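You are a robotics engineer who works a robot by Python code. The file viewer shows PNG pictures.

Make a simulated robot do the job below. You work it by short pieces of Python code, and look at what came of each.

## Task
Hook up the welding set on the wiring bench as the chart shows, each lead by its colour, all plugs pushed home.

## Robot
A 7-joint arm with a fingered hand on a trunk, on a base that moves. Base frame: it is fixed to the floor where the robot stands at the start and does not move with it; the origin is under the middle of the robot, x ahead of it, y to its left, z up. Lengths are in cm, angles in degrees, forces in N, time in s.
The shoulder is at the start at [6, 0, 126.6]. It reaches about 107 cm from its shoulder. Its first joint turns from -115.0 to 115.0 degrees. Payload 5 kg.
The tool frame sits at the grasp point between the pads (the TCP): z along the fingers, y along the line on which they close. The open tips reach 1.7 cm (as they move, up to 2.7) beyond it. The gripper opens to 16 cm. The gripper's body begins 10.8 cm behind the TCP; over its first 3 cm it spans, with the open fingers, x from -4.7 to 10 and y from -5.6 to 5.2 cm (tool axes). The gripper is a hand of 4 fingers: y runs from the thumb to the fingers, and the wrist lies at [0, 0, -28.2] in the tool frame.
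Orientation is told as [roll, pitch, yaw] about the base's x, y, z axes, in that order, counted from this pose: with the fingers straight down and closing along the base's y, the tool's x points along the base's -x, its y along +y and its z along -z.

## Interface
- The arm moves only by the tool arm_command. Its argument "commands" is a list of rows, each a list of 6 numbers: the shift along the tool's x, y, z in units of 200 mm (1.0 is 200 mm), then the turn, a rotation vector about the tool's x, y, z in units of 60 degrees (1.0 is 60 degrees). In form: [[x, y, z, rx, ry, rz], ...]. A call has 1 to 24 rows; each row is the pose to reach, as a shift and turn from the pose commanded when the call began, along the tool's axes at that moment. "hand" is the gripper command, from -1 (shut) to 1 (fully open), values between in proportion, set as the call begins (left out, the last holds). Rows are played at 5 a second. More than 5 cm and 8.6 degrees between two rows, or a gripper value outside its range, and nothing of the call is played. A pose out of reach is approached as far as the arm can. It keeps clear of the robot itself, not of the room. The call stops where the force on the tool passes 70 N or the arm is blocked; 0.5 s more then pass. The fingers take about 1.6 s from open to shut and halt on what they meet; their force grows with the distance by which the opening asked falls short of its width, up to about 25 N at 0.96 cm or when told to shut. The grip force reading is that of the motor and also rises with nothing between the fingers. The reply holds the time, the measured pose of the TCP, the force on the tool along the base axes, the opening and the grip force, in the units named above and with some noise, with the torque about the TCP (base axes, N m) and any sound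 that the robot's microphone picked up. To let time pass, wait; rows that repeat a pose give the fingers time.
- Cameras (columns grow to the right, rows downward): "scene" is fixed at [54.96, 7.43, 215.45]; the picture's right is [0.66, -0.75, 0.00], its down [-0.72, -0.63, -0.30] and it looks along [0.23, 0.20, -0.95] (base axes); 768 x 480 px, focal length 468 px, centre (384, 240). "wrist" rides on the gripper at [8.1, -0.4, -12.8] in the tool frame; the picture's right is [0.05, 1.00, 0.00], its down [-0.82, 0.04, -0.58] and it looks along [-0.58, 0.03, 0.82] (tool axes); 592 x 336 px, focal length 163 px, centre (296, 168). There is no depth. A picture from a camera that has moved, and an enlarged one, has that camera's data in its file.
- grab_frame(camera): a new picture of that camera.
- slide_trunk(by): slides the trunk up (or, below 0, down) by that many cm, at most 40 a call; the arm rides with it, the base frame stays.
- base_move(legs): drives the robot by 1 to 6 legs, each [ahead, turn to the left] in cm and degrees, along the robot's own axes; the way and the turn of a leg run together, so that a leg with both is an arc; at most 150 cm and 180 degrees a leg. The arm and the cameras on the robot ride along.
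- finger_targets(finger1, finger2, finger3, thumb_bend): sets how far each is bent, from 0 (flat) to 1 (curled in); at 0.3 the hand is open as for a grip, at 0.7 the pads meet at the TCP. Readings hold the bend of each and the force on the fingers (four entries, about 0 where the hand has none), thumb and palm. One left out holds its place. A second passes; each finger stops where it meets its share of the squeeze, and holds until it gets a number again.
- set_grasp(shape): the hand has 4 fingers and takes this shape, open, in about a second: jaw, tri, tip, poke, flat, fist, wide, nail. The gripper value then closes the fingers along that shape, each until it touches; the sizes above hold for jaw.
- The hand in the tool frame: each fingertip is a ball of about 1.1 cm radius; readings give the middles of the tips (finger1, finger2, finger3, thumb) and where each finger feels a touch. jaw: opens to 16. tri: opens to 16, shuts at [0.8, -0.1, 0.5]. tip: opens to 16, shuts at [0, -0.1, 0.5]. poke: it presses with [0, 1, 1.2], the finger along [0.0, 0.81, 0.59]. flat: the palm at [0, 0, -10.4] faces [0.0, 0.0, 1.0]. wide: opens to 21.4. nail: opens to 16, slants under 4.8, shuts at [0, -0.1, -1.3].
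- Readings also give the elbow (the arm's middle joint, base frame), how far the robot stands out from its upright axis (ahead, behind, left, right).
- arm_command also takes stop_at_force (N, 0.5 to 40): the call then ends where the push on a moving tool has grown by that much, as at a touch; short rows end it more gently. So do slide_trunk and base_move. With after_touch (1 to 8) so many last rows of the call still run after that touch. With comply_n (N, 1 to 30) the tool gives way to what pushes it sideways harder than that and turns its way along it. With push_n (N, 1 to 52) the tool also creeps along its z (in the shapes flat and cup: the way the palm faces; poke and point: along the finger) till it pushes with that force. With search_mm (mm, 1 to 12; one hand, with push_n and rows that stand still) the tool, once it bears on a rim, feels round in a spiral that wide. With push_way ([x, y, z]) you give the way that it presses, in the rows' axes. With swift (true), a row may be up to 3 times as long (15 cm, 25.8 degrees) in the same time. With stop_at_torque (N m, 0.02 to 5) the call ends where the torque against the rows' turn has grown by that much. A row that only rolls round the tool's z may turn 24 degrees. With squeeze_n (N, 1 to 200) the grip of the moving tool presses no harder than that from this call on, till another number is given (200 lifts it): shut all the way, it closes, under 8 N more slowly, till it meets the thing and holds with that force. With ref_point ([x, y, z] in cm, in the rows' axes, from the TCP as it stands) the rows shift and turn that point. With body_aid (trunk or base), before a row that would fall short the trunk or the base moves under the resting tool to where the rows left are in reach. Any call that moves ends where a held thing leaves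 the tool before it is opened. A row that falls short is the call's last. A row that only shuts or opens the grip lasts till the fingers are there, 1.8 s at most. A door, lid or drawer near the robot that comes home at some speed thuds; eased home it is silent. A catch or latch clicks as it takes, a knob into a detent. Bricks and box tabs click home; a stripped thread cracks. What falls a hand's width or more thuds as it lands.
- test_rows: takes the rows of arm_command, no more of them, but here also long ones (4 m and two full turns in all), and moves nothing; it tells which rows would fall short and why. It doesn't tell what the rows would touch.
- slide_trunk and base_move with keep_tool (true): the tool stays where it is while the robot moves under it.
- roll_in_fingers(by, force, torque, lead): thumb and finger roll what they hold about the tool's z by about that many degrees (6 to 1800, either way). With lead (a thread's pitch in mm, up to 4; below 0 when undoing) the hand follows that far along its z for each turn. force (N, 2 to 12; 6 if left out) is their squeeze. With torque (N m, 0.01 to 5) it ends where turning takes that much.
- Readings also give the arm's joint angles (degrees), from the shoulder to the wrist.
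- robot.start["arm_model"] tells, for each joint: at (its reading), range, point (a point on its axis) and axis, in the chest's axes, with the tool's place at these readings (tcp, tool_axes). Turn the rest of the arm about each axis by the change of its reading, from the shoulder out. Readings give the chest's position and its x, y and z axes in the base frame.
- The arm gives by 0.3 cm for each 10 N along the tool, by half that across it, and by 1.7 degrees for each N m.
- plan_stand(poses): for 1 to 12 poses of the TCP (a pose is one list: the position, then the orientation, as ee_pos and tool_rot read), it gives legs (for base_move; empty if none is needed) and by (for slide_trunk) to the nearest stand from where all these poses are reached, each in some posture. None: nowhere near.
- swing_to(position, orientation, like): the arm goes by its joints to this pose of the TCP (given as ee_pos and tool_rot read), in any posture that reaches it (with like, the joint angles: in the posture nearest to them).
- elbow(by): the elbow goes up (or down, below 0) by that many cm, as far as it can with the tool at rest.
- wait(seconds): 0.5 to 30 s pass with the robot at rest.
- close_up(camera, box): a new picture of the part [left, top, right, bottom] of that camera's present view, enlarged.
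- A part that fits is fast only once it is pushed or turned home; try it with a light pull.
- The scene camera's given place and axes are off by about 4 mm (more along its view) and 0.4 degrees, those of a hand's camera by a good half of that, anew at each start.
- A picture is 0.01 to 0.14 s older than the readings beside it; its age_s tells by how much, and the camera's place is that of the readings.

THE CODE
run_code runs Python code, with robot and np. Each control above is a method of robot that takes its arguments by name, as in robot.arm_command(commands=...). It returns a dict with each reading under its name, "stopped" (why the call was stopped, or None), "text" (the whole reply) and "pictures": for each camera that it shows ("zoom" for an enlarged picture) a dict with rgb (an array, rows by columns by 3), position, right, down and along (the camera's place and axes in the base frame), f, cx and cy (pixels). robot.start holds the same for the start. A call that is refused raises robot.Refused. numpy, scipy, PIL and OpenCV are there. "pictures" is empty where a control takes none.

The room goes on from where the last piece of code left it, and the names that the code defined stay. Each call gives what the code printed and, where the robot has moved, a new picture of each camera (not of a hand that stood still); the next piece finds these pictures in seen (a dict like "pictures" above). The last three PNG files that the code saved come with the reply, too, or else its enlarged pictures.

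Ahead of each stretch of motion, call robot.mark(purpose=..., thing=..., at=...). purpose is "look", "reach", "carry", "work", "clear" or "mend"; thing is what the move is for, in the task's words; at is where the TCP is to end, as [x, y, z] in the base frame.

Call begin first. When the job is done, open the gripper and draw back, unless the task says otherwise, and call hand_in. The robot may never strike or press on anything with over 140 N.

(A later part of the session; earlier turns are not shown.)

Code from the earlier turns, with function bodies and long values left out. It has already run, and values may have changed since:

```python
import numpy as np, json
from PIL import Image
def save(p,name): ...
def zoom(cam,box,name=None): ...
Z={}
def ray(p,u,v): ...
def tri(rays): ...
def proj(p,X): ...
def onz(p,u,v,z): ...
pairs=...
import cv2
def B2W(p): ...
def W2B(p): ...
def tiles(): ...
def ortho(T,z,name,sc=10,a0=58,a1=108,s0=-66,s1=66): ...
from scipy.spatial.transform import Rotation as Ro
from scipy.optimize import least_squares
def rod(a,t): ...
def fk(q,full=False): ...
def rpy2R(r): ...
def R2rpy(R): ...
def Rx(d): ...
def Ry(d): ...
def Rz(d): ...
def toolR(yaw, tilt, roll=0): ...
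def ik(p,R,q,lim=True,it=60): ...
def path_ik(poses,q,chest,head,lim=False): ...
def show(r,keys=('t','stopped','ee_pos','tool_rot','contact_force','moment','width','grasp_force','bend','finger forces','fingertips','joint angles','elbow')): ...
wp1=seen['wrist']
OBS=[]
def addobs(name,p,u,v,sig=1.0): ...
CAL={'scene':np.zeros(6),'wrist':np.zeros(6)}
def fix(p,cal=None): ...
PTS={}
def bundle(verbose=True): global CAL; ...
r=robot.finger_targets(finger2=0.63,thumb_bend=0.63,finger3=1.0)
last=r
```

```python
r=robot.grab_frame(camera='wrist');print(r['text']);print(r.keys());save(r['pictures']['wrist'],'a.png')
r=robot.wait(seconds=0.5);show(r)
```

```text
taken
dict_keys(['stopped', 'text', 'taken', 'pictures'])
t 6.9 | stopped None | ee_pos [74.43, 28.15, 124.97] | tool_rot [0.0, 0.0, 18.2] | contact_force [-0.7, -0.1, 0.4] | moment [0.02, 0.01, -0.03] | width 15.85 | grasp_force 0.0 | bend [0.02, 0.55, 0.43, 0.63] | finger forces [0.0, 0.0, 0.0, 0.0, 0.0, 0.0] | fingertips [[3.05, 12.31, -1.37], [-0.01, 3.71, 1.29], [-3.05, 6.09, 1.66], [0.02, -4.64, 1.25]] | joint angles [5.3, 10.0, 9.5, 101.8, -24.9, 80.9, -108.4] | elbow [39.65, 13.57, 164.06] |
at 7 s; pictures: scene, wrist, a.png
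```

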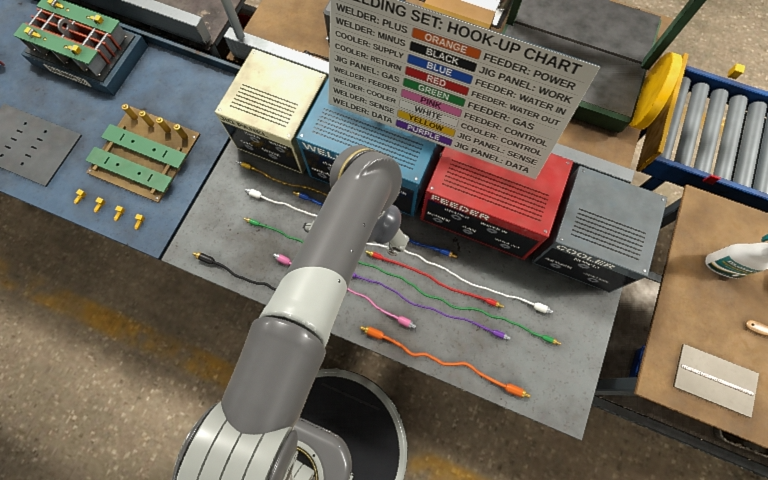

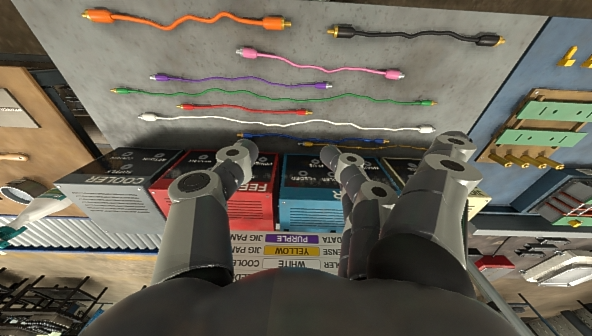

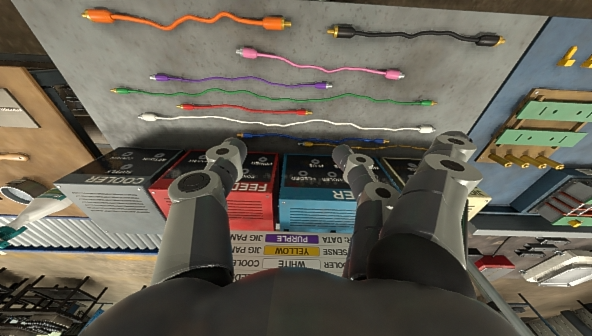

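```python
last=r
P=np.array([PTS[k] for k in PTS if k[1]==' '])
c=P[:,:2].mean(0);U,s,Vt=np.linalg.svd(P[:,:2]-c);t=Vt[0]*np.sign(Vt[0][1]);n=np.array([t[1],-t[0]])
PHI=np.arctan2(n[1],n[0]);print(np.degrees(PHI),(P[:,:2]@n))
RB=np.array([[np.cos(PHI),-np.sin(PHI),0],[np.sin(PHI),np.cos(PHI),0],[0,0,1]])
def pose(r=None):
    r=r or last
    return W2B(r['ee_pos']),RB.T@rpy2R(r['tool_rot'])
wp=seen['wrist'];Rw=rpy2R(last['tool_rot'])
print('cam in tool',Rw.T@(wp['position']-last['ee_pos']),(Rw.T@np.array([wp['right'],wp['down'],wp['along']]).T).round(3).tolist())
from scipy.interpolate import CubicSpline
CMD=None
def cur(): return CMD if CMD is not None else pose()
def mkpath(wps,step=3.5,astep=7.0,ease=True,rnd=0.3,nmin=2):
    p0,R0=cur();ps=[p0]+[np.array(w[0],float) for w in wps];Rs=[R0]+[w[1] for w in wps]
    DP=[ps[0]];DR=[Rs[0]]
    for i in range(len(wps)):
        rv=Ro.from_matrix(Rs[i+1]@Rs[i].T).as_rotvec()
        m=max(2,int(np.ceil(10*max(np.linalg.norm(ps[i+1]-ps[i])/step,np.degrees(np.linalg.norm(rv))/astep))))
        for t in np.linspace(0,1,m+1)[1:]:
            DP.append(ps[i]+(ps[i+1]-ps[i])*t);DR.append(Ro.from_rotvec(rv*t).as_matrix()@Rs[i])
    DP=np.array(DP);Qs=Ro.from_matrix(np.array(DR)).as_quat()
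    for i in range(1,len(Qs)):
        if Qs[i]@Qs[i-1]<0:Qs[i]*=-1
    D=np.hstack([DP,Qs]);w=11
    if len(wps)>1:
        D=np.vstack([np.repeat(D[:1],w-1,0),D,np.repeat(D[-1:],w-1,0)]);D=np.array([np.convolve(D[:,j],np.ones(w)/w,'valid') for j in range(7)]).T
    Rr=Ro.from_quat(D[:,3:]);ds=np.maximum(np.linalg.norm(np.diff(D[:,:3],axis=0),axis=1)/step,np.degrees((Rr[1:]*Rr[:-1].inv()).magnitude())/astep)+1e-9
    L=np.r_[0,np.cumsum(ds)];n=max(nmin,int(np.ceil(L[-1]+(1.6 if ease else 0))))
    v=np.ones(n)
    if ease and n>=4: v[0]=.5;v[-1]=.25;v[-2]=.65
    elif ease and n>=2: v[-1]=.5
    tt=np.cumsum(v)/v.sum()*L[-1]
    E=np.array([np.interp(tt,L,D[:,j]) for j in range(7)]).T
    return [(e[:3],Ro.from_quat(e[3:]).as_matrix()) for e in E]
def rows_of(path,start=None):
    p0,R0=start or cur()
    return [list(map(float,np.r_[R0.T@(p-p0)/20,np.degrees(Ro.from_matrix(R0.T@R).as_rotvec())/60])) for p,R in path]
def test(wps,**k):
    path=mkpath(wps,**k);n=len(path)
    if n>24:path=[path[int(round(i))] for i in np.linspace(0,n-1,24)]
    print(n,'rows:',robot.test_rows(commands=rows_of(path))['text'])
def brief(r):
    p,R=pose(r)
    print('t',r['t'],'stop',r['stopped'],'| p',p,'z',R[:,2],'| F',W2B(r['contact_force']),'M',W2B(r['moment']),'| w',r['width'],'g',r['grasp_force'],'ff',r['finger forces'],'| tips',r['fingertips'],'| q',r['joint angles'],'el',W2B(r['elbow']))
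def play(path,**kw):
    global last,CMD
    nc=int(np.ceil(len(path)/24));m=int(np.ceil(len(path)/nc))
    for i in range(0,len(path),m):
        ch=path[i:i+m];r=robot.arm_command(commands=rows_of(ch),**kw);last=r
        ok=r['stopped'] is None and 'push_n' not in kw and 'comply_n' not in kw and np.linalg.norm(pose(r)[0]-ch[-1][0])<1.5
        CMD=ch[-1] if ok else None
        if r['stopped']:break
    brief(r);return r
def go(wps,step=3.5,astep=7.0,ease=True,**kw): return play(mkpath(wps,step,astep,ease),**kw)
def mark(purpose,thing,p): robot.mark(purpose=purpose,thing=thing,at=[round(float(x),1) for x in B2W(p)])
for k in PTS: print(k,W2B(PTS[k]))
print(pose())
test([([93,49,97],toolR(80,30))])
test([([93,49,97],toolR(80,30)),([98.3,53,87],toolR(80,30,-10)),([93,45,95],toolR(40,30)),([95,44,91],toolR(0,30)),([100.3,44,91],toolR(0,30))])
```

```text
18.311021360838634 [102.08 101.99 102.03 102.06 102.04 102.03 102.06 102.06 102.07 102.02 102.05 102.07 102.02 102.01 102.03 102.08 102.03 102.01]
cam in tool [  8.03  -0.41 -12.9 ] [[0.051, -0.815, -0.578], [0.999, 0.042, 0.029], [0.001, -0.578, 0.816]]
C ctl [102.08 -51.89  90.82]
C ret [101.99 -41.4   90.83]
C sup [102.03 -46.36  97.79]
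F ctl [102.06 -11.27  97.79]
F gas [102.04 -15.83  90.82]
F power [102.03  -6.77  90.82]
F win [102.06 -21.34  97.79]
F wout [102.06 -26.85  90.82]
J data [102.07  49.46  97.79]
J gas [102.02  53.46  90.82]
J sense [102.05  45.41  90.83]
J work [102.07  41.48  97.79]
W cooler [102.02  15.8   97.79]
W data [102.01  25.33  97.79]
W feeder [102.03   6.77  97.79]
W minus [102.08  29.22  90.82]
W plus [102.03  11.23  90.83]
W sense [102.01  20.28  90.83]
blackR [67.38 10.55 86.31]
blueR [ 95.38 -15.72  86.49]
greenR [ 83.26 -50.02  86.39]
orangeL tip [66.34  1.69 86.82]
orangeR tip [ 67.11 -46.22  86.96]
pinkR [ 72.28 -12.1   86.7 ]
purpleR [ 79.26 -36.92  86.49]
redR [ 86.84 -32.52  86.64]
whiteL [90.05 49.51 87.41]
whiteR [ 90.56 -45.42  86.75]
yellowL [97.55 56.81 86.93]
(array([ 79.51,   3.34, 124.97]), array([[-1.,  0.,  0.],
       [ 0.,  1.,  0.],
       [ 0.,  0., -1.]]))
18 rows: every row is in reach
fingertips at the last pose, as now bent (base frame): [[61.2, 70.8, 96.7], [69.1, 75.9, 95.9], [66.3, 78.3, 97.1], [77.3, 77.0, 96.0]]
34 rows: every row is in reach
fingertips at the last pose, as now bent (base frame): [[74.4, 84.0, 90.7], [80.8, 77.0, 89.9], [82.7, 80.2, 91.1], [83.4, 69.1, 90.0]]
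at 7 s; pictures: scene, wrist
```

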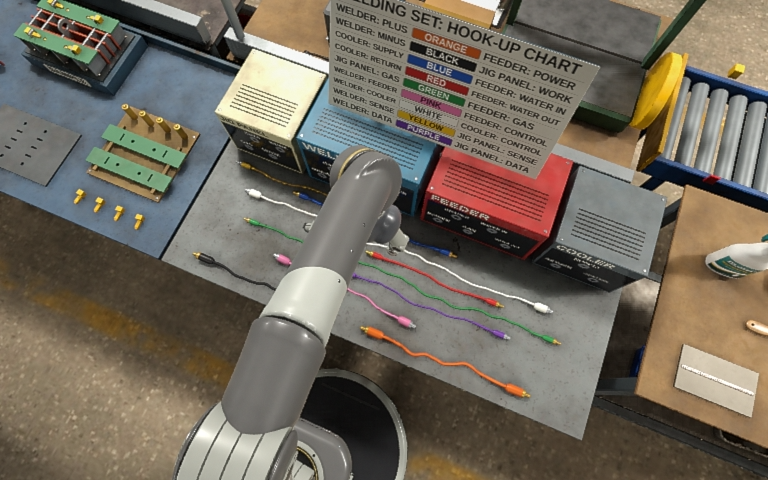

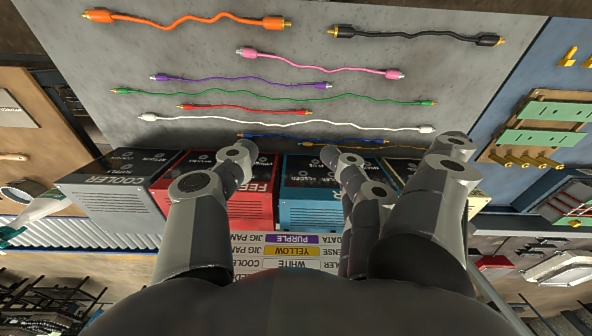

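```python
mark('reach','yellow lead, left plug',[94,49,94])
r=go([([94,49,94],toolR(72,28,-5))],step=4,astep=7.5)
```

```text
t 10.6 stop None | p [94.07 48.93 93.99] z [ 0.22  0.42 -0.88] | F [-0.7   1.07  0.6 ] M [ 0.02  0.05 -0.02] | w 13.86 g 0.2 ff [0.0, 0.0, 0.1, 0.1, 0.0, 0.0] | tips [[3.05, 12.31, -1.37], [-0.01, 2.38, 0.57], [-2.97, -2.2, -1.68], [-0.01, -2.67, 0.45]] | q [-15.5, 64.5, 29.9, 71.7, -30.0, 29.1, -128.3] el [ 65.7   12.01 140.22]
at 11 s; pictures: scene, wrist
```

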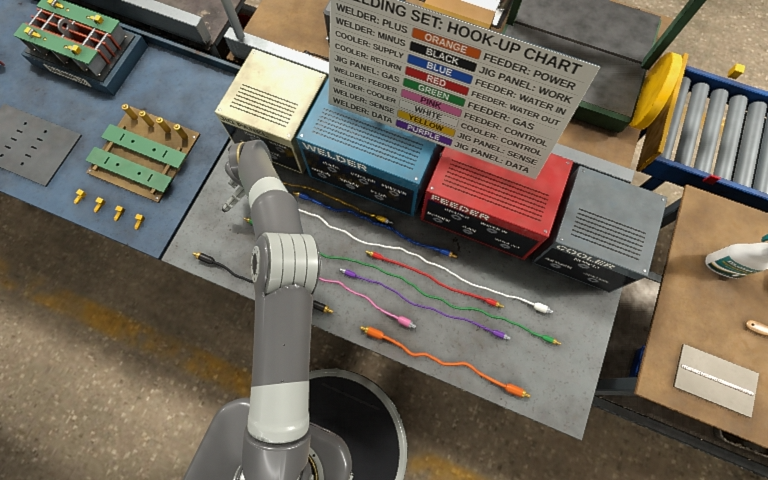

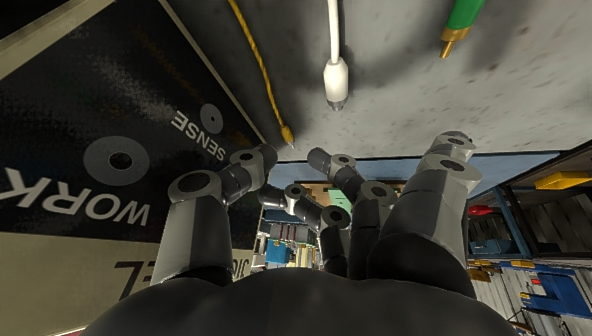

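```python
Z['y1']=zoom('wrist',[150,110,410,257],'a.png')
Z['y2']=zoom('wrist',[60,80,250,200],'b.png')
Z['y3']=zoom('wrist',[250,50,400,160],'c.png')
def tool_ray(p,u,v,r=None):
    o,d=ray(fix(p),u,v);P_,R_=pose(r);return R_.T@(W2B(o)-P_),R_.T@W2B(d)
wp=seen['wrist']
for nm,(u,v),x in [('th hub1',(192,185),1.25),('th hub2',(243,157),1.15),('f2 hub1',(378,191),1.25),('f2 hub2',(343,160),1.15),('f3 hub1',(338,217),-1.75),('f3 hub2',(295,190),-1.85),('f1 hub1',(454,165),4.25),('f1 hub2',(454,141),4.15),('th base',(190,275),1.25),('th tip',(266,155),0),('f2 tip',(319,158),0)]:
    o,d=tool_ray(wp,u,v);print(nm,o+d*(x-o[0])/d[0])
```

```text
th hub1 [ 1.25 -6.12 -5.31]
th hub2 [ 1.15 -4.01 -1.77]
f2 hub1 [ 1.25  5.33 -5.25]
f2 hub2 [ 1.15  4.   -1.6 ]
f3 hub1 [-1.75  3.45 -4.98]
f3 hub2 [-1.85  0.24 -2.13]
f1 hub1 [ 4.25  7.26 -6.6 ]
f1 hub2 [ 4.15  9.67 -3.71]
th base [  1.25  -3.72 -10.15]
th tip [ 0.   -2.61  0.56]
f2 tip [0.   2.42 0.42]
at 11 s; pictures: a.png, b.png, c.png
```

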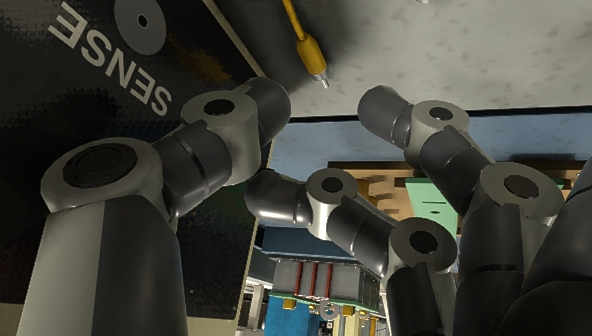

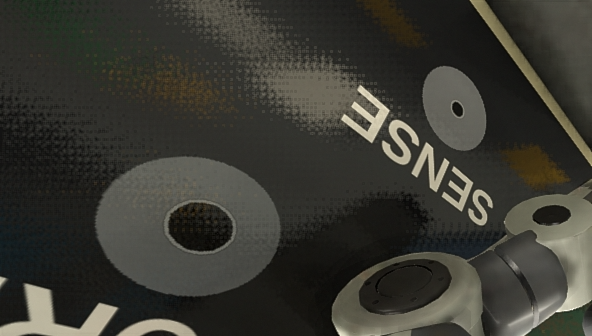

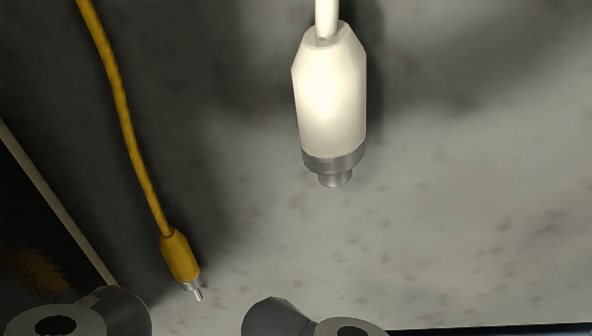

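```python
from scipy.ndimage import map_coordinates,gaussian_filter
FULL={'scene':robot.start['pictures']['scene']}
def campic(cam):
    return robot.grab_frame(camera=cam)['pictures'][cam]
def zoom_on(cam,base,Xb,half,mx=6):
    p=fix(base);Xw=B2W(Xb);dep=(Xw-p['position'])@p['along']
    if dep<3:return None
    u,v=proj(p,Xw);H,W=base['rgb'].shape[:2]
    if not(2<u<W-2 and 2<v<H-2):return None
    rng=np.linalg.norm(Xw-p['position'])
    h=min(H,max(H/mx,2*half*p['f']/dep*(rng/dep)));w=h*W/H
    l=np.clip(u-w/2,0,W-w);t=np.clip(v-h/2,0,H-h)
    r=robot.close_up(camera=cam,box=[int(l),int(t),int(l)+int(np.ceil(w)),int(t)+int(np.ceil(h))])
    return r['pictures']['zoom']
def samp(img,uv):
    return map_coordinates(img,[uv[...,1]-.5,uv[...,0]-.5],order=1,mode='nearest')
def sock_fit(p,Xb):
    pf=fix(p);g=gaussian_filter(np.asarray(p['rgb'],float).mean(2),0.8);c=np.array(Xb,float)
    sc=50;ax=(np.arange(220)-110)/sc
    G=np.stack(np.broadcast_arrays(c[0]+0*ax[:,None],c[1]-ax[None,:],c[2]-ax[:,None]),-1)
    uv=proj(pf,B2W(G));im=cv2.remap(np.ascontiguousarray(p['rgb']).astype(np.uint8),(uv[...,0]-.5).astype(np.float32),(uv[...,1]-.5).astype(np.float32),cv2.INTER_LINEAR)
    gi=samp(g,uv).astype(np.float32)
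    yy,xx=np.mgrid[-80:81,-80:81]/sc;rr=np.hypot(xx,yy)
    K=((rr>.85)&(rr<1.2))/((rr>.85)&(rr<1.2)).sum()-((rr>1.35)&(rr<1.6))/((rr>1.35)&(rr<1.6)).sum()
    M=cv2.filter2D(np.minimum(gi,np.percentile(gi,75)),-1,K.astype(np.float32))[70:151,70:151];iy,ix=np.unravel_index(M.argmax(),M.shape);cx,cy=ix+70.,iy+70.;R=1.28*sc
    th=np.linspace(0,2*np.pi,72,endpoint=False)
    for win in(14,7):
        rs=R+np.arange(-win,win+.1,.5);pr=map_coordinates(gi,[cy+np.sin(th)[:,None]*rs,cx+np.cos(th)[:,None]*rs],order=1,mode='nearest')
        d=-np.gradient(gaussian_filter(pr,(0,2)),axis=1);re=rs[d.argmax(1)];ex,ey=cx+np.cos(th)*re,cy+np.sin(th)*re
        s=least_squares(lambda x:np.hypot(ex-x[0],ey-x[1])-x[2],[cx,cy,R],loss='cauchy',f_scale=1.);cx,cy,R=s.x
    inl=(np.abs(s.fun)<2).mean()
    cv2.circle(im,(int(cx*16),int(cy*16)),int(R*16),(0,255,0),1,cv2.LINE_AA,4);cv2.drawMarker(im,(int(round(cx)),int(round(cy))),(255,0,0),0,8)
    X=c+[0,-(cx-110)/sc,-(cy-110)/sc]
    return X,R/sc,inl,proj(pf,B2W(X)),im
def sock_look(cam,names,thr=.6,add=True,base=None):
    base=base or campic(cam);ims=[]
    for nm in names:
        Xb=W2B(PTS[nm]);p=zoom_on(cam,base,Xb,2.2)
        if p is None:continue
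        X,R,inl,uv,im=sock_fit(p,Xb);ok=inl>thr and abs(R-1.3)<.15
        print(cam,nm,'d',(X-Xb)[1:],'R %.3f inl %.2f'%(R,inl),'ok' if ok else 'skip')
        if ok and add:
            if cam=='scene':OBS[:]=[o for o in OBS if not(o['n']==nm and o['cam']=='scene')]
            addobs(nm,p,*uv,0.7 if cam=='scene' else 1.0)
        cv2.putText(im,nm,(2,12),0,.4,(255,255,0),1);ims.append(cv2.resize(im,(150,150),interpolation=cv2.INTER_AREA))
    return ims
def sheet(ims,name,nc=6):
    if not ims:return
    ims=ims+[np.zeros_like(ims[0])]*((-len(ims))%min(nc,len(ims)));nc=min(nc,len(ims))
    Image.fromarray(np.vstack([np.hstack(ims[i:i+nc]) for i in range(0,len(ims),nc)])).save(name)
SOCK=[k for k in PTS if k[1]==' ']
ims=sock_look('scene',SOCK)+sock_look('wrist',['J sense','J work'])
sheet(ims,'a.png',7)
addobs('yellowL',Z['y3'],200,298,2)
bundle()
```

```text
scene C ctl d [-0.13 -0.22] R 1.428 inl 0.94 ok
scene C ret d [-0.01  0.04] R 1.428 inl 0.92 ok
scene C sup d [-0.08  0.01] R 1.420 inl 0.99 ok
scene F ctl d [-0.05 -0.08] R 1.429 inl 0.96 ok
scene F gas d [-0.01 -0.11] R 1.428 inl 0.93 ok
scene F power d [-0.05 -0.08] R 1.426 inl 0.88 ok
scene F win d [-0.02 -0.08] R 1.427 inl 0.94 ok
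scene F wout d [-0.04 -0.16] R 1.427 inl 0.90 ok
scene J data d [0.2  0.02] R 1.176 inl 0.58 skip
scene J gas d [ 0.69 -0.84] R 1.242 inl 0.31 skip
scene J sense d [ 0.04 -0.15] R 1.445 inl 0.67 ok
scene J work d [-0.07 -0.11] R 1.407 inl 0.94 ok
scene W cooler d [-0.03 -0.01] R 1.430 inl 0.94 ok
scene W data d [-0.05  0.04] R 1.425 inl 0.92 ok
scene W feeder d [-0.03  0.01] R 1.430 inl 0.96 ok
scene W minus d [ 0.13 -0.23] R 1.428 inl 0.92 ok
scene W plus d [ 0.02 -0.1 ] R 1.428 inl 0.93 ok
scene W sense d [ 0.   -0.05] R 1.437 inl 0.94 ok
wrist J sense d [ 0.51 -0.08] R 1.452 inl 1.00 skip
wrist J work d [0.31 0.15] R 1.443 inl 1.00 ok
rms 0.31 {'scene': array([ 0.02,  0.15, -0.56, -0.13, -0.02,  0.23]), 'wrist': array([ 0.12, -0.08, -0.11, -0.26,  0.02,  0.02])} []
C ctl [101.78 -51.83  91.05]
C ret [101.77 -41.32  91.06]
C sup [101.81 -46.33  98.04]
F ctl [101.76 -11.25  98.04]
F gas [101.73 -15.76  91.05]
F power [101.72  -6.75  91.05]
F win [101.77 -21.27  98.04]
F wout [101.75 -26.78  91.05]
J data [101.72  49.43  98.04]
J gas [101.67  53.43  91.05]
J sense [101.67  45.4   91.06]
J work [101.69  41.36  98.04]
W cooler [101.72  15.8   98.04]
W data [101.71  25.32  98.04]
W feeder [101.74   6.79  98.04]
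W minus [101.68  29.31  91.05]
W plus [101.71  11.28  91.06]
W sense [101.69  20.31  91.06]
blackR [67.14 10.58 86.48]
blueR [ 95.12 -15.66  86.71]
greenR [ 83.06 -49.96  86.58]
orangeL tip [66.09  1.7  87.01]
orangeR tip [ 66.91 -46.18  87.13]
pinkR [ 72.05 -12.07  86.9 ]
purpleR [ 79.05 -36.86  86.69]
redR [ 86.61 -32.46  86.84]
whiteL [89.75 49.52 87.58]
whiteR [ 90.35 -45.34  86.95]
yellowL [97.29 56.95 86.87]
at 11 s; pictures: a.png
```

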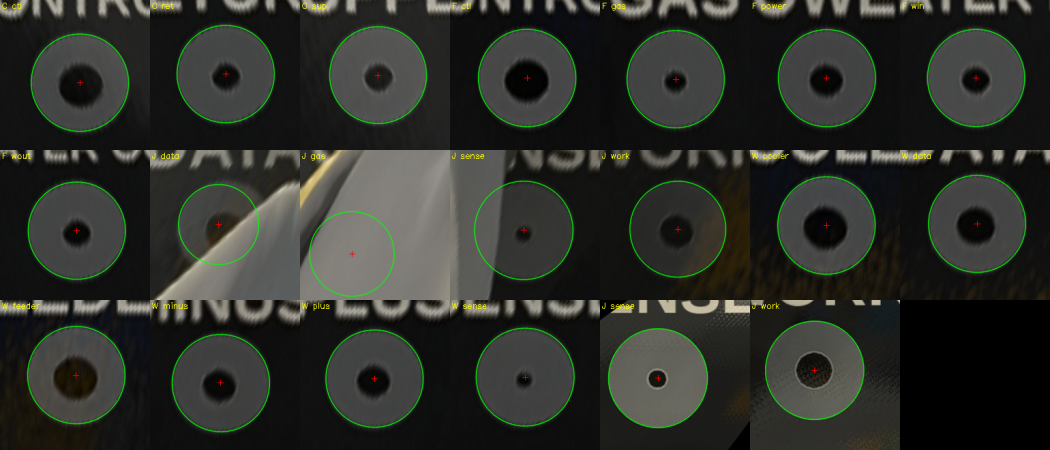

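```python
def sock_fit(p,Xb):
    pf=fix(p);g=gaussian_filter(np.asarray(p['rgb'],float).mean(2),0.8);c=np.array(Xb,float)
    sc=50;ax=(np.arange(240)-120)/sc
    G=np.stack(np.broadcast_arrays(c[0]+0*ax[:,None],c[1]-ax[None,:],c[2]-ax[:,None]),-1)
    uv=proj(pf,B2W(G));im=cv2.remap(np.ascontiguousarray(p['rgb']).astype(np.uint8),(uv[...,0]-.5).astype(np.float32),(uv[...,1]-.5).astype(np.float32),cv2.INTER_LINEAR)
    gi=samp(g,uv).astype(np.float32);cx=cy=120.;R=1.425*sc
    th=np.linspace(0,2*np.pi,90,endpoint=False)
    for win in(24,12,6):
        rs=R+np.arange(-win,win+.1,.5);pr=map_coordinates(np.log(gi+10),[cy+np.sin(th)[:,None]*rs,cx+np.cos(th)[:,None]*rs],order=1,mode='nearest')
        d=-np.gradient(gaussian_filter(pr,(0,2)),axis=1);re=rs[d.argmax(1)];ex,ey=cx+np.cos(th)*re,cy+np.sin(th)*re
        s=least_squares(lambda x:np.r_[np.hypot(ex-x[0],ey-x[1])-x[2],np.ones(8 if win<20 else 60)*(x[2]-1.425*sc)*.5],[cx,cy,R],loss='cauchy',f_scale=1.);cx,cy,R=s.x
    inl=(np.abs(s.fun[:90])<1.5).mean()
    cv2.circle(im,(int(cx*16),int(cy*16)),int(R*16),(0,255,0),1,cv2.LINE_AA,4);cv2.drawMarker(im,(int(round(cx)),int(round(cy))),(255,0,0),0,8)
    X=c+[0,-(cx-120)/sc,-(cy-120)/sc]
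    return X,R/sc,inl,proj(pf,B2W(X)),im
def sock_look(cam,names,thr=.6,add=True,base=None):
    base=base or campic(cam);ims=[]
    for nm in names:
        Xb=W2B(PTS[nm]);p=zoom_on(cam,base,Xb,2.2)
        if p is None:continue
        X,R,inl,uv,im=sock_fit(p,Xb);ok=inl>thr and abs(R-1.425)<.08
        print(cam,nm,'d',(X-Xb)[1:],'R %.3f inl %.2f'%(R,inl),'ok' if ok else 'skip')
        if ok and add:
            if cam=='scene':OBS[:]=[o for o in OBS if not(o['n']==nm and o['cam']=='scene')]
            addobs(nm,p,*uv,0.7 if cam=='scene' else 1.0)
        cv2.putText(im,nm,(2,12),0,.4,(255,255,0),1);ims.append(cv2.resize(im,(150,150),interpolation=cv2.INTER_AREA))
    return ims
sock_look('wrist',['J sense']);bundle(False)
TZ=86.0
# pin length, pin radius, body length, body radius
DIM={'yellow':[1.42,.2,3.75,.69],'blue':[1.45,.37,3.7,.82],'red':[1.45,.37,3.7,.82],'green':[1.4,.28,3.75,.74],'white':[1.0,.62,4.3,1.09],'pink':[1.0,.62,4.3,1.09],'purple':[1.0,.5,3.85,.79],'black':[1.35,.45,5.4,1.09],'orange':[1.35,.45,5.4,1.09]}
def prof(d):
    Lp,rp,Lb,rb=d[:4];tp=d[4] if len(d)>4 else .22*Lb
    return np.array([-Lb-1e-3,-Lb,-Lb+tp,0,1e-3,Lp-.08,Lp,Lp+1e-3]),np.array([0,.6*rb,rb,rb,rp,rp,rp-.08,0])
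def axis_of(x): return np.array([np.cos(np.radians(x[4]))*np.cos(np.radians(x[3])),np.cos(np.radians(x[4]))*np.sin(np.radians(x[3])),np.sin(np.radians(x[4]))])
def contour(x,d,C,occ=None,sel=None):
    O=np.array(x[:3]);A=axis_of(x);w=C-O;tc=w@A;e1=w-tc*A;rho=np.linalg.norm(e1);e1/=rho;e2=np.cross(A,e1)
    T,Rr=prof(d);pts=[];tg=[]
    for i,n in((1,4),(2,14),(4,6)):
        t0,t1,r0,r1=T[i],T[i+1],Rr[i],Rr[i+1];k=(r1-r0)/(t1-t0);ph=np.arccos(np.clip((r0+k*(tc-t0))/rho,-1,1));u=np.linspace(.1,.9,n)
        for sg in(1,-1):
            er=np.cos(ph)*e1+sg*np.sin(ph)*e2;pts.append(O+np.outer(t0+u*(t1-t0),A)+np.outer(r0+u*(r1-r0),er));tg.append(np.tile(A+k*er,(n,1)))
    for t,r,n,kind in((T[1],Rr[1],20,1),(T[2],Rr[2],32,2),(-.68,Rr[3],32,0),(0,Rr[3],32,0),(T[6]-.02,Rr[6]+.04,14,1)):
        ph=np.linspace(-np.pi,np.pi,n,endpoint=False);er=np.outer(np.cos(ph),e1)+np.outer(np.sin(ph),e2)
        pts.append(O+t*A+r*er);tg.append(np.cross(A,er))
    kinds=np.concatenate([np.zeros(48),np.ones(20),2*np.ones(32),np.zeros(78)])
    pts=np.vstack(pts);tg=np.vstack(tg)
    if sel is None:
        dv=C-pts;dv/=np.linalg.norm(dv,axis=1)[:,None];lam=np.r_[.1,.2,.35,.5,.75,np.arange(1,7,.3)]
        def inside(l):
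            Q=pts[:,None]+l[None,:,None]*dv[:,None]-O;t=Q@A;r=np.linalg.norm(Q-t[...,None]*A,axis=2)
            return (r<np.interp(t,T,Rr,0,0)-.02).any(1)
        sel=~inside(lam)&~((kinds==2)&inside(-lam))
        if tc>0: sel&=~((np.arange(len(pts))>=len(pts)-14)&inside(-lam))
        if occ is not None:
            Q=pts[:,None]+np.arange(0,10,.3)[None,:,None]*dv[:,None]
            for c_,r_ in occ: sel&=np.linalg.norm(Q-c_,axis=2).min(1)>r_
    return pts[sel],tg[sel],sel
def bcam(p):
    q=fix(p);return dict(position=W2B(q['position']),right=W2B(q['right']),down=W2B(q['down']),along=W2B(q['along']),f=q['f'],cx=q['cx'],cy=q['cy'])
def fit_plug(pics,x0,d,sig,occ=None,nstart=12,dsig=None,extra=None,w0=.35):
    cams=[bcam(p) for p in pics];ims=[np.sqrt(gaussian_filter(np.asarray(p['rgb'],float),(1,1,0))+4) for p in pics]
    x0=np.array(x0,float);sig=np.array(sig,float);d=np.array(d,float);rng=np.random.default_rng(0);best=None
    def edges(x,dd,w):
        E=[]
        for c,im in zip(cams,ims):
            P_,T_,sel=contour(x,dd,c['position'],occ);sc=c['f']/((x[:3]-c['position'])@c['along'])
            if len(P_)==0:continue
            uv=proj(c,P_);tv=proj(c,P_+.01*T_)-uv;nv=np.c_[-tv[:,1],tv[:,0]];nv/=np.linalg.norm(nv,axis=1)[:,None]+1e-12
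            W=max(3,w*sc);o=np.arange(-W,W+.01,.5);G=uv[:,None]+o[None,:,None]*nv[:,None]
            pr=np.stack([samp(im[...,k],G) for k in range(3)],-1);g=np.gradient(pr,axis=1)
            gm=np.linalg.norm(g,axis=2)+2*np.linalg.norm(g-g.mean(2,keepdims=True),axis=2)
            j=(gm*np.exp(-.5*(o/W)**2)).argmax(1);st=gm[np.arange(len(j)),j]
            E.append((c,sel,uv+o[j][:,None]*nv,nv,np.minimum(st,.5)/.5,sc,np.minimum(gm[:,len(o)//2-2:len(o)//2+3].max(1),.6)))
        return E
    for s_ in range(nstart):
        x=x0+(rng.normal(size=5)*sig*.7 if s_ else 0);dd=d.copy()
        for w in(w0,w0*.6,.12,.08):
            E=edges(x,dd,w)
            def res(y):
                dy=y[5:] if dsig is not None else dd
                return np.concatenate([wt*((proj(c,contour(y[:5],dy,c['position'],sel=sel)[0])-tg)*nv).sum(1)/sc/(.15*w+.01) for c,sel,tg,nv,wt,sc,_ in E])
            def allres(y):
                e=res(y);e=np.sign(e)*np.sqrt(np.log1p(e*e))*.7
                return np.r_[e,(y[:5]-x0)/sig,(y[5:]-d)/dsig if dsig is not None else [],extra(y[:5]) if extra else []]
            y=least_squares(allres,np.r_[x,dd] if dsig is not None else x,x_scale=np.r_[.1,.1,.1,3,3,[.05]*(len(d) if dsig is not None else 0)],max_nfev=8).x;x=y[:5]
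            if dsig is not None:dd=y[5:]
        E=edges(x,dd,.08);score=np.mean(np.concatenate([e[6] for e in E]))-.002*(((x-x0)/sig)**2).sum()
        if best is None or score>best[0]:best=(score,x,dd)
    return best[1],best[2],best[0]
def overlay(p,x,d,occ=None,marks=()):
    im=np.ascontiguousarray(p['rgb']).astype(np.uint8).copy();im=(255*(im/255)**.75).astype(np.uint8);c=bcam(p)
    for u,v in proj(c,contour(x,d,c['position'],occ)[0]):cv2.circle(im,(int(u),int(v)),1,(0,255,255),-1)
    for m in marks:
        u,v=proj(c,m);cv2.drawMarker(im,(int(u),int(v)),(255,0,0),0,10)
    return im
def hand_occ(r=None):
    r=r or last;P_,R_=pose(r);o=[]
    for i,sg in((1,1),(3,-1)):
        t=np.array(r['fingertips'][i])
        for k in np.linspace(0,1,4):o.append((P_+R_@(t+k*np.array([0,sg*1.6,-2.2])),1.15+.25*k))
    return o
def stack(ims,name,w=592):
    ims=[cv2.resize(i,(w,int(i.shape[0]*w/i.shape[1])),interpolation=cv2.INTER_AREA) for i in ims];h=max(i.shape[0] for i in ims)
    Image.fromarray(np.hstack([np.pad(i,((0,h-i.shape[0]),(0,0),(0,0))) for i in ims])).save(name)
import time;t0=time.time()
wb=campic('wrist');sb=campic('scene')
x0=[97.3,55.5,TZ+.69,90,0];p=zoom_on('wrist',wb,[97.3,54.3,86.7],3)
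x,d,sc=fit_plug([p],x0,DIM['yellow'],[.4,.4,.03,4,.3],hand_occ(),nstart=6);print(x,d,sc,time.time()-t0);i1=overlay(p,x,d);xy=x
p=zoom_on('wrist',wb,[90,46.5,87],3)
x,d,sc=fit_plug([p],[90,48.9,TZ+1.09,90,0],DIM['white'],[.4,.4,.03,4,.3],nstart=6,dsig=[.1,.05,.2,.05]);print(x,d,sc)
stack([i1,overlay(p,x,d)],'a.png')
```

```text
wrist J sense d [ 0.   -0.02] R 1.421 inl 1.00 ok
rms 0.31 {'scene': array([ 0.  ,  0.14, -0.57, -0.13, -0.01,  0.23]), 'wrist': array([ 0.11, -0.08, -0.1 , -0.27,  0.02,  0.02])} []
[97.34 55.67 86.66 90.36 -0.05] [1.42 0.2  3.75 0.69] 0.45312642862489694 3.298548936843872
[90.04 48.54 87.09 90.18  0.03] [1.02 0.61 4.01 1.05] 0.496020030973905
at 11 s; pictures: a.png
```

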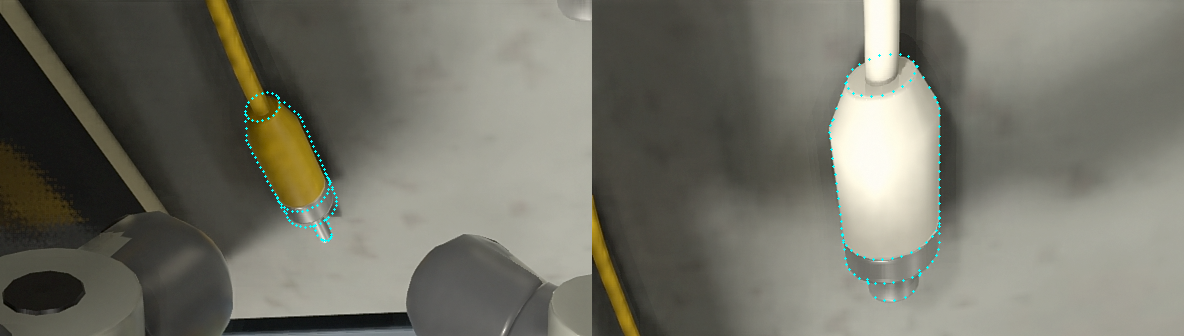

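```python
PL={'yellowL':[97.34,55.67,90],'yellowR':[97.6,6.4,-90],'blueL':[95.1,34.8,90],'blueR':[95.1,-14.2,-90],'whiteL':[90,48.5,90],'whiteR':[90.3,-44.3,-90],'redL':[86.5,7.3,90],'redR':[86.6,-31,-90],'greenL':[82,44.6,90],'greenR':[83,-48.6,-90],'purpleL':[78.8,12.4,90],'purpleR':[79,-35.9,-90],'pinkL':[75.2,31.8,88],'pinkR':[72.1,-11.1,-93],'blackL':[67,53,90],'blackR':[67.1,11.9,-90],'orangeL':[66.2,.3,90],'orangeR':[66.8,-44.8,-90]}
ims=[];FD={}
for k in ['yellowR','blueR','whiteR','redL','redR','greenR','purpleL','purpleR','pinkR','blackL','orangeL','orangeR']:
    col=k[:-1];x0=np.array([*PL[k][:2],TZ+DIM[col][3],PL[k][2],0.])
    p=zoom_on('scene',sb,x0[:3]-1.3*axis_of(x0),3)
    x,d,sc=fit_plug([p],x0,DIM[col]+[.9],[.4,.4,.03,3,.3],nstart=3,dsig=[.1,.05,.25,.05,.15]);print(k,x,d,round(sc,2));PL[k]=[x[0],x[1],x[3]];FD.setdefault(col,[]).append(d)
    u,v=proj(bcam(p),x[:3]-1.3*axis_of(x)).astype(int);ims.append(cv2.resize(overlay(p,x,d)[v-60:v+60,u-90:u+90],None,fx=1.6,fy=1.6))
sheet(ims,'a.png',4)
x,d,sc=fit_plug([Z['s1'],zoom_on('wrist',wb,[97.3,54.3,86.7],3)],xy,FD['yellow'][0],[.4,.4,.3,4,.3],nstart=3);print('yellowL both',x,sc)
```

```text
yellowR [ 97.42   6.64  86.69 -89.98  -0.05] [1.55 0.15 3.62 0.68 0.84] 0.58
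blueR [ 95.   -14.1   86.82 -90.07  -0.  ] [1.5  0.37 3.61 0.81 0.74] 0.58
whiteR [ 90.2  -44.11  87.09 -90.07   0.01] [1.07 0.53 4.   1.06 0.86] 0.53
redL [86.45  7.44 86.82 89.75 -0.04] [1.5  0.35 3.56 0.8  0.9 ] 0.58
redR [ 86.49 -30.91  86.82 -89.66  -0.03] [1.5  0.35 3.58 0.8  0.85] 0.58
greenR [ 82.9  -48.37  86.74 -89.09  -0.02] [1.49 0.26 3.55 0.74 0.77] 0.58
purpleL [78.72 12.62 86.79 90.5   0.03] [1.03 0.42 3.8  0.8  0.99] 0.56
purpleR [ 78.96 -35.69  86.79 -89.89   0.02] [1.09 0.5  3.78 0.8  0.86] 0.54
pinkR [ 71.99 -10.89  87.09 -94.4    0.05] [1.08 0.59 4.01 1.05 0.76] 0.56
blackL [66.84 52.63 87.09 90.29  0.04] [1.55 0.43 4.96 1.05 0.81] 0.52
orangeL [66.1   0.16 87.09 90.75  0.  ] [1.56 0.44 5.01 1.1  0.74] 0.59
orangeR [ 66.78 -44.58  87.09 -88.96   0.04] [1.56 0.43 5.03 1.1  0.84] 0.59
yellowL both [97.39 55.49 86.68 89.54 -0.27] 0.5307723720053257
at 11 s; pictures: a.png
```

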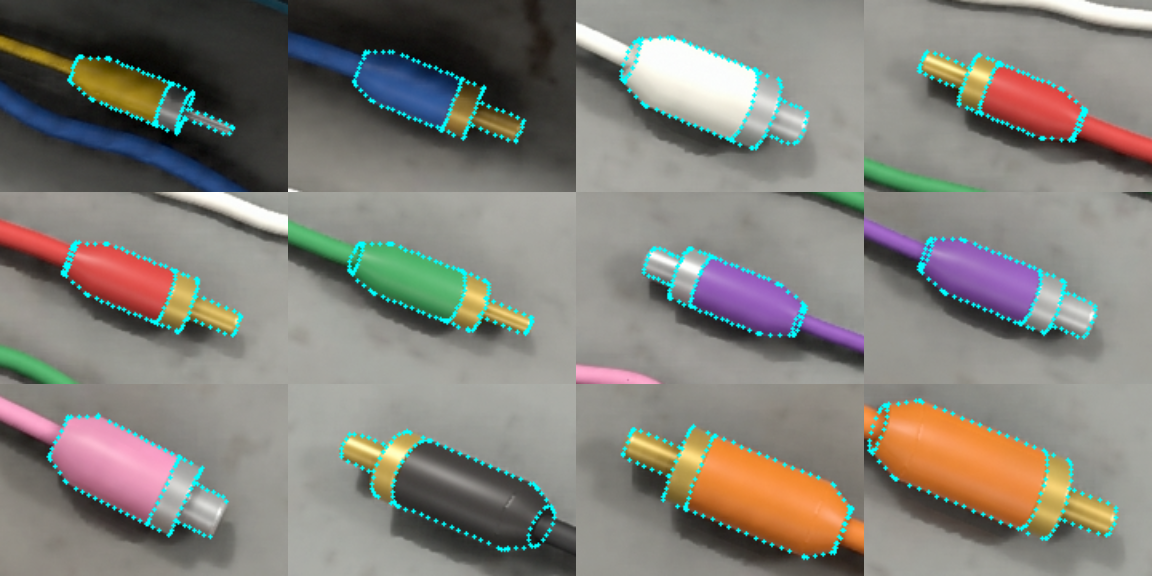

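```python
DIM={'yellow':[1.5,.175,3.6,.68,.85],'blue':[1.5,.36,3.6,.8,.85],'red':[1.5,.36,3.6,.8,.85],'green':[1.5,.27,3.6,.74,.85],'white':[1.05,.6,4.0,1.05,.85],'pink':[1.05,.6,4.,1.05,.85],'purple':[1.05,.5,3.8,.8,.85],'black':[1.5,.44,5.,1.09,.85],'orange':[1.5,.44,5.,1.09,.85]}
PL['yellowL']=[97.38,55.5,90]
PA=101.7
def hand_pts(tips=None,curl=False):
    tips=np.array(tips if tips is not None else last['fingertips'])
    S={'f1':(tips[0],1.1),'f2':(tips[1],1.1),'f3':(tips[2],1.1),'th':(tips[3],1.1),'th2':(tips[3]+[0,-1.35,-2.2],1.45),'th1':([0,-6.1,-5.3],1.9),'thb':([0,-3.7,-10.2],1.8),'f22':(tips[1]+[0,1.6,-2.15],1.45),'f21':([0,5.3,-5.3],1.7),'f12':([3,9.7,-3.7],1.45),'f11':([3,7.3,-6.6],1.7),
    'camL':([10,2,-10.8],0),'camR':([10,-2.5,-10.8],0)}
    S.update({'f32':([-3,.24,-2.1],1.3),'f31':([-3,3.45,-5],1.7)} if tips[2][1]<5 else {'f32':([-3,9.7,-3.7],1.45),'f31':([-3,7.3,-6.6],1.7)})
    for i,(x,y) in enumerate([(5,5.2),(5,-5.6),(-5,5.2),(-5,-5.6)]):S['palm%d'%i]=([x*.85,y*.85,-10.6],.8)
    S['w1']=([0,0,-18],6);S['w2']=([0,0,-27],6.5)
    return S
def clear(p,R,tips=None,n=4):
    S=hand_pts(tips);W={k:(p+R@np.array(c,float),r) for k,(c,r) in S.items()}
    print(' panel:',sorted([(round(float(PA-c[0]-r),2),k) for k,(c,r) in W.items()])[:n],' table:',sorted([(round(float(c[2]-r-TZ),2),k) for k,(c,r) in W.items()])[:n+1])
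    return W
R1=toolR(43,35,2);th=np.array(last['fingertips'][3]);p1=np.array([99.35,52.8,TZ+1.2])-R1@th;print(p1)
W=clear(p1,R1);print({k:W[k][0] for k in('f1','f2','f3','camL')})
zoom('scene',[110,170,250,280],'a.png');p=zoom('wrist',[260,120,592,250],'b.png');Z['nb']=p
Image.fromarray(wp1['rgb'][0:180,420:592].astype(np.uint8)).resize((688,720),Image.BICUBIC).save('c.png')
```

```text
[97.34 54.56 87.66]
 panel: [(0.42, 'th1'), (0.61, 'f3'), (0.86, 'th2'), (1.25, 'th')]  table: [(0.1, 'th'), (0.18, 'f2'), (0.36, 'f1'), (1.5, 'th2'), (1.64, 'f22')]
{'f1': array([86.54, 61.33, 87.46]), 'f2': array([95.96, 56.54, 87.28]), 'f3': array([99.99, 53.88, 90.66]), 'camL': array([85.53, 46.13, 90.83])}
at 11 s; pictures: a.png, b.png, c.png
```

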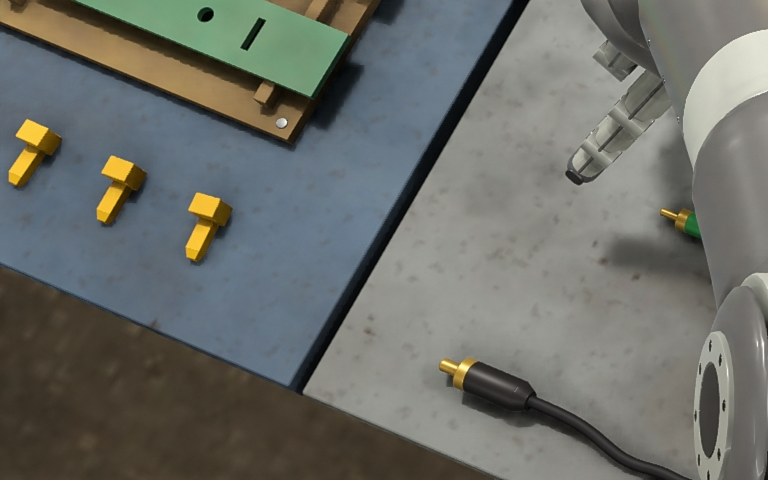

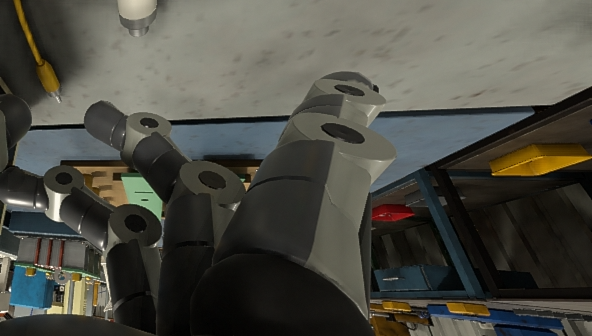

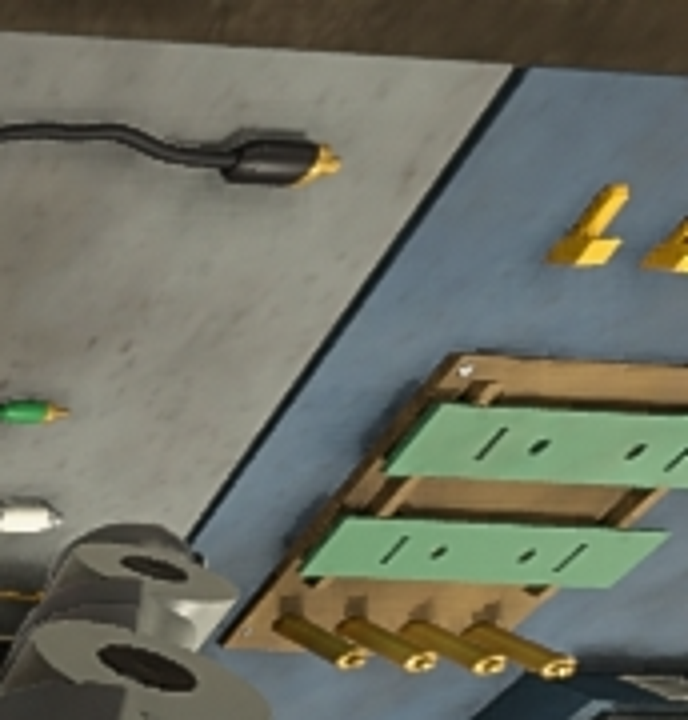

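```python
mark('reach','yellow lead, left plug',p1)
r=go([(p1+[-.8,-.5,4.5],toolR(46,34,1)),(p1+[0,0,1.3],R1)],step=2.5,astep=6)
r=go([(p1+[0,0,-.6],R1)],step=.35,ease=False,stop_at_force=3.5)
W=clear(*pose())
wb=campic('wrist');p=zoom_on('wrist',wb,[97.4,54.3,86.7],4);save(p,'a.png')
```

```text
t 12.7 stop None | p [97.29 54.7  88.98] z [ 0.4   0.41 -0.82] | F [ 0.19 -0.06  0.5 ] M [ 0.03 -0.01  0.01] | w 13.86 g 0.0 ff [0.1, 0.1, 0.1, 0.0, 0.0, 0.0] | tips [[3.05, 12.31, -1.37], [-0.01, 2.38, 0.57], [-3.04, -2.73, -4.35], [-0.01, -2.67, 0.45]] | q [-31.2, 71.0, 12.2, 62.3, -19.2, 15.1, -90.6] el [ 62.86  20.95 135.55]
t 14.3 stop stopped in row 6: the force on the tool changed by as much as was asked; the commanded pose now lies on the row's line, as far along as the tool got | p [97.4  54.8  88.15] z [ 0.4   0.41 -0.82] | F [-0.57  0.19  2.2 ] M [-0.03 -0.11  0.  ] | w 13.99 g 1.1 ff [0.1, 0.0, 0.1, 0.0, 2.5, 0.0] | tips [[3.05, 12.31, -1.37], [-0.01, 2.38, 0.57], [-3.06, -2.48, -5.32], [0.0, -2.85, 0.46]] | q [-31.3, 72.2, 12.1, 61.5, -19.4, 14.6, -90.4] el [ 63.15  21.1  135.25]
 panel: [(0.36, 'th1'), (0.68, 'th2'), (1.07, 'th'), (1.77, 'f3')]  table: [(0.58, 'th'), (0.67, 'f2'), (0.83, 'f1'), (1.99, 'th2'), (2.13, 'f22')]
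at 14 s; pictures: scene, wrist, a.png
```

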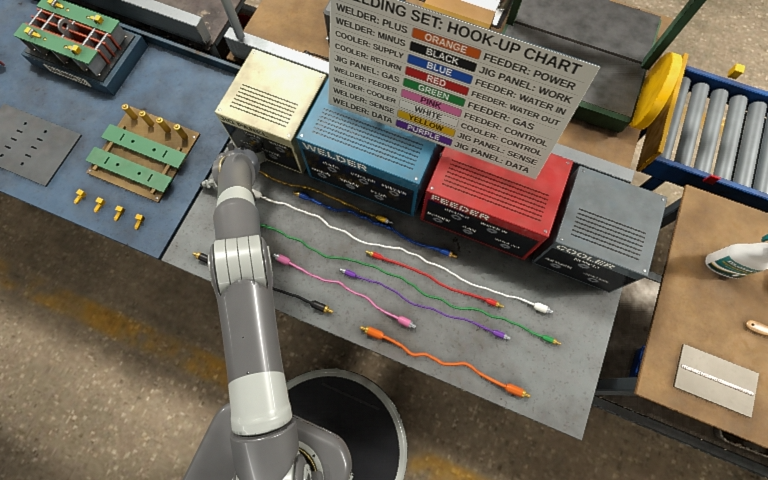

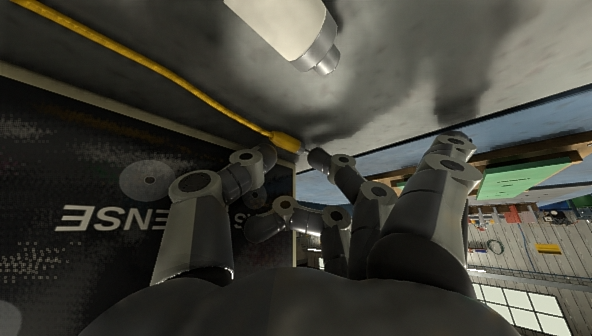

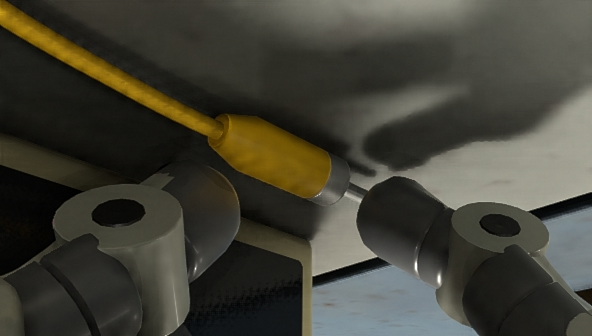

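```python
print(last['text'])
x,d,sc=fit_plug([p,Z['s1'],Z['y3']],[97.38,55.5,86.68,90,0],DIM['yellow'],[.3,.3,.3,4,1],None,nstart=4);print(x,sc)
x,d,sc=fit_plug([p],[97.38,55.5,86.68,90,0],DIM['yellow'],[.3,.3,.3,4,1],hand_occ(),nstart=4);print(x,sc)
i1=overlay(p,x,d,marks=[W[k][0] for k in('th','f2')])
p2=zoom('wrist',[190,0,390,113])
x,d,sc=fit_plug([p2,Z['y3']],[90.04,48.54,87.05,90,0],DIM['white'],[.3,.3,.3,4,1],None,nstart=4);print(x,sc)
stack([i1,overlay(p2,x,d)],'a.png')
zoom('wrist',[215,125,315,181],'b.png')
sock_look('wrist',['J sense']);bundle(False)
```

```text
t: 14.3
ee_pos: [75.25, 82.63, 88.15]
tool_rot: [2.3, -35.0, 60.1]
contact_force: [-0.6, 0.0, 2.2]
moment: [0.01, -0.11, 0.0]
width: 13.99
grasp_force: 1.1
shape: fingers
bend: [0.02, 0.63, 1.0, 0.63]
finger forces: [0.1, 0.0, 0.1, 0.0, 2.5, 0.0]
fingertips: [[3.05, 12.31, -1.37], [-0.01, 2.38, 0.57], [-3.06, -2.48, -5.32], [0.0, -2.85, 0.46]]
touch: [-, -, -, [0.79, -3.17, 2.06]]
joint angles: [-31.3, 72.2, 12.1, 61.5, -19.4, 14.6, -90.4]
elbow: [53.32, 39.87, 135.25]
joints allow a turn about the tool's z of: [330.0, -110.0]
trunk travel left (down, up): [-87.5, 11.5]
robot x, y, heading: [23.65, 8.29, 18.3]
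stands out: [76.9, 30.2, 62.5, 34.5]
chest position: [23.58, 8.59, 126.7]
chest axes: [[0.9497, 0.3133, 0.0002], [-0.3133, 0.9497, -0.0001], [-0.0002, 0.0, 1.0]]
stopped in row 6: the force on the tool changed by as much as was asked; the commanded pose now lies on the row's line, as far along as the tool got
[97.43 55.51 86.6  88.89 -1.43] 0.5243966948286554
[97.67 55.79 86.43 91.53  0.4 ] 0.5186428688962772
[90.06 48.47 87.14 89.8  -0.67] 0.3967849344387181
wrist J sense d [ 0.02 -0.04] R 1.408 inl 0.91 ok
rms 0.31 {'scene': array([ 0.  ,  0.14, -0.57, -0.12, -0.02,  0.22]), 'wrist': array([ 0.13, -0.07, -0.08, -0.26,  0.03,  0.02])} []
at 14 s; pictures: a.png, b.png
```

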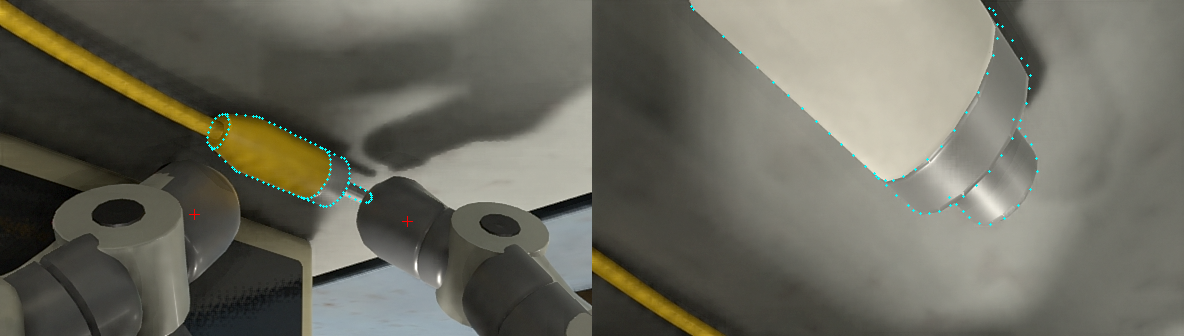

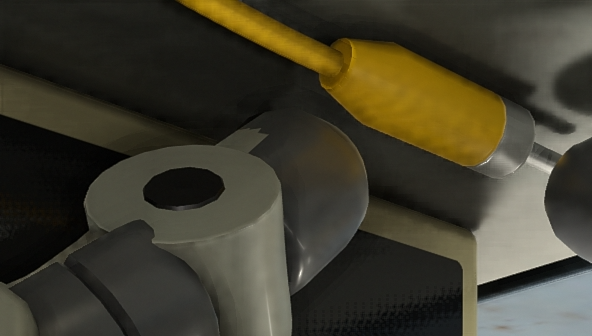

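```python
TZ=85.95
def hv(w): return -1+w/8
P_,R_=pose()
mark('mend','yellow lead, left plug',P_+[-.6,0,.8])
r=play([(P_+[-.3,0,.5],R1),(P_+[-.6,0,.8],R1)]+[(P_+[-.6,0,.8],R1)]*8,hand=hv(2.85))
print(r['text'])
zoom('wrist',[150,110,410,257],'a.png')
```

```text
t 16.5 stop None | p [96.87 54.6  88.66] z [ 0.4   0.41 -0.82] | F [ 0.22 -0.6   0.3 ] M [-0.01  0.    0.01] | w 2.85 g 0.1 ff [0.1, 0.0, 0.0, 0.0, 0.0, 0.0] | tips [[3.05, 12.31, -1.37], [-0.01, 2.38, 0.57], [-3.0, 12.47, -1.52], [-0.02, -2.73, 0.42]] | q [-31.5, 70.7, 11.8, 63.5, -19.2, 13.9, -89.7] el [ 62.79  20.98 135.86]
t: 16.5
ee_pos: [74.81, 82.27, 88.66]
tool_rot: [2.3, -35.0, 60.0]
contact_force: [0.4, -0.5, 0.3]
mean force: [-0.11, -0.08, 0.02]
moment: [-0.01, 0.0, 0.01]
width: 2.85
grasp_force: 0.1
shape: tip
bend: [0.02, 0.63, 0.02, 0.63]
finger forces: [0.1, 0.0, 0.0, 0.0, 0.0, 0.0]
fingertips: [[3.05, 12.31, -1.37], [-0.01, 2.38, 0.57], [-3.0, 12.47, -1.52], [-0.02, -2.73, 0.42]]
joint angles: [-31.5, 70.7, 11.8, 63.5, -19.2, 13.9, -89.7]
elbow: [53.02, 39.65, 135.86]
joints allow a turn about the tool's z of: [330.0, -110.0]
trunk travel left (down, up): [-87.5, 11.5]
robot x, y, heading: [23.65, 8.29, 18.3]
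stands out: [76.4, 30.2, 65.8, 34.5]
chest position: [23.6, 8.61, 126.7]
chest axes: [[0.9497, 0.3132, -0.0001], [-0.3132, 0.9497, -0.0002], [0.0, 0.0003, 1.0]]
at 17 s; pictures: scene, wrist, a.png
```

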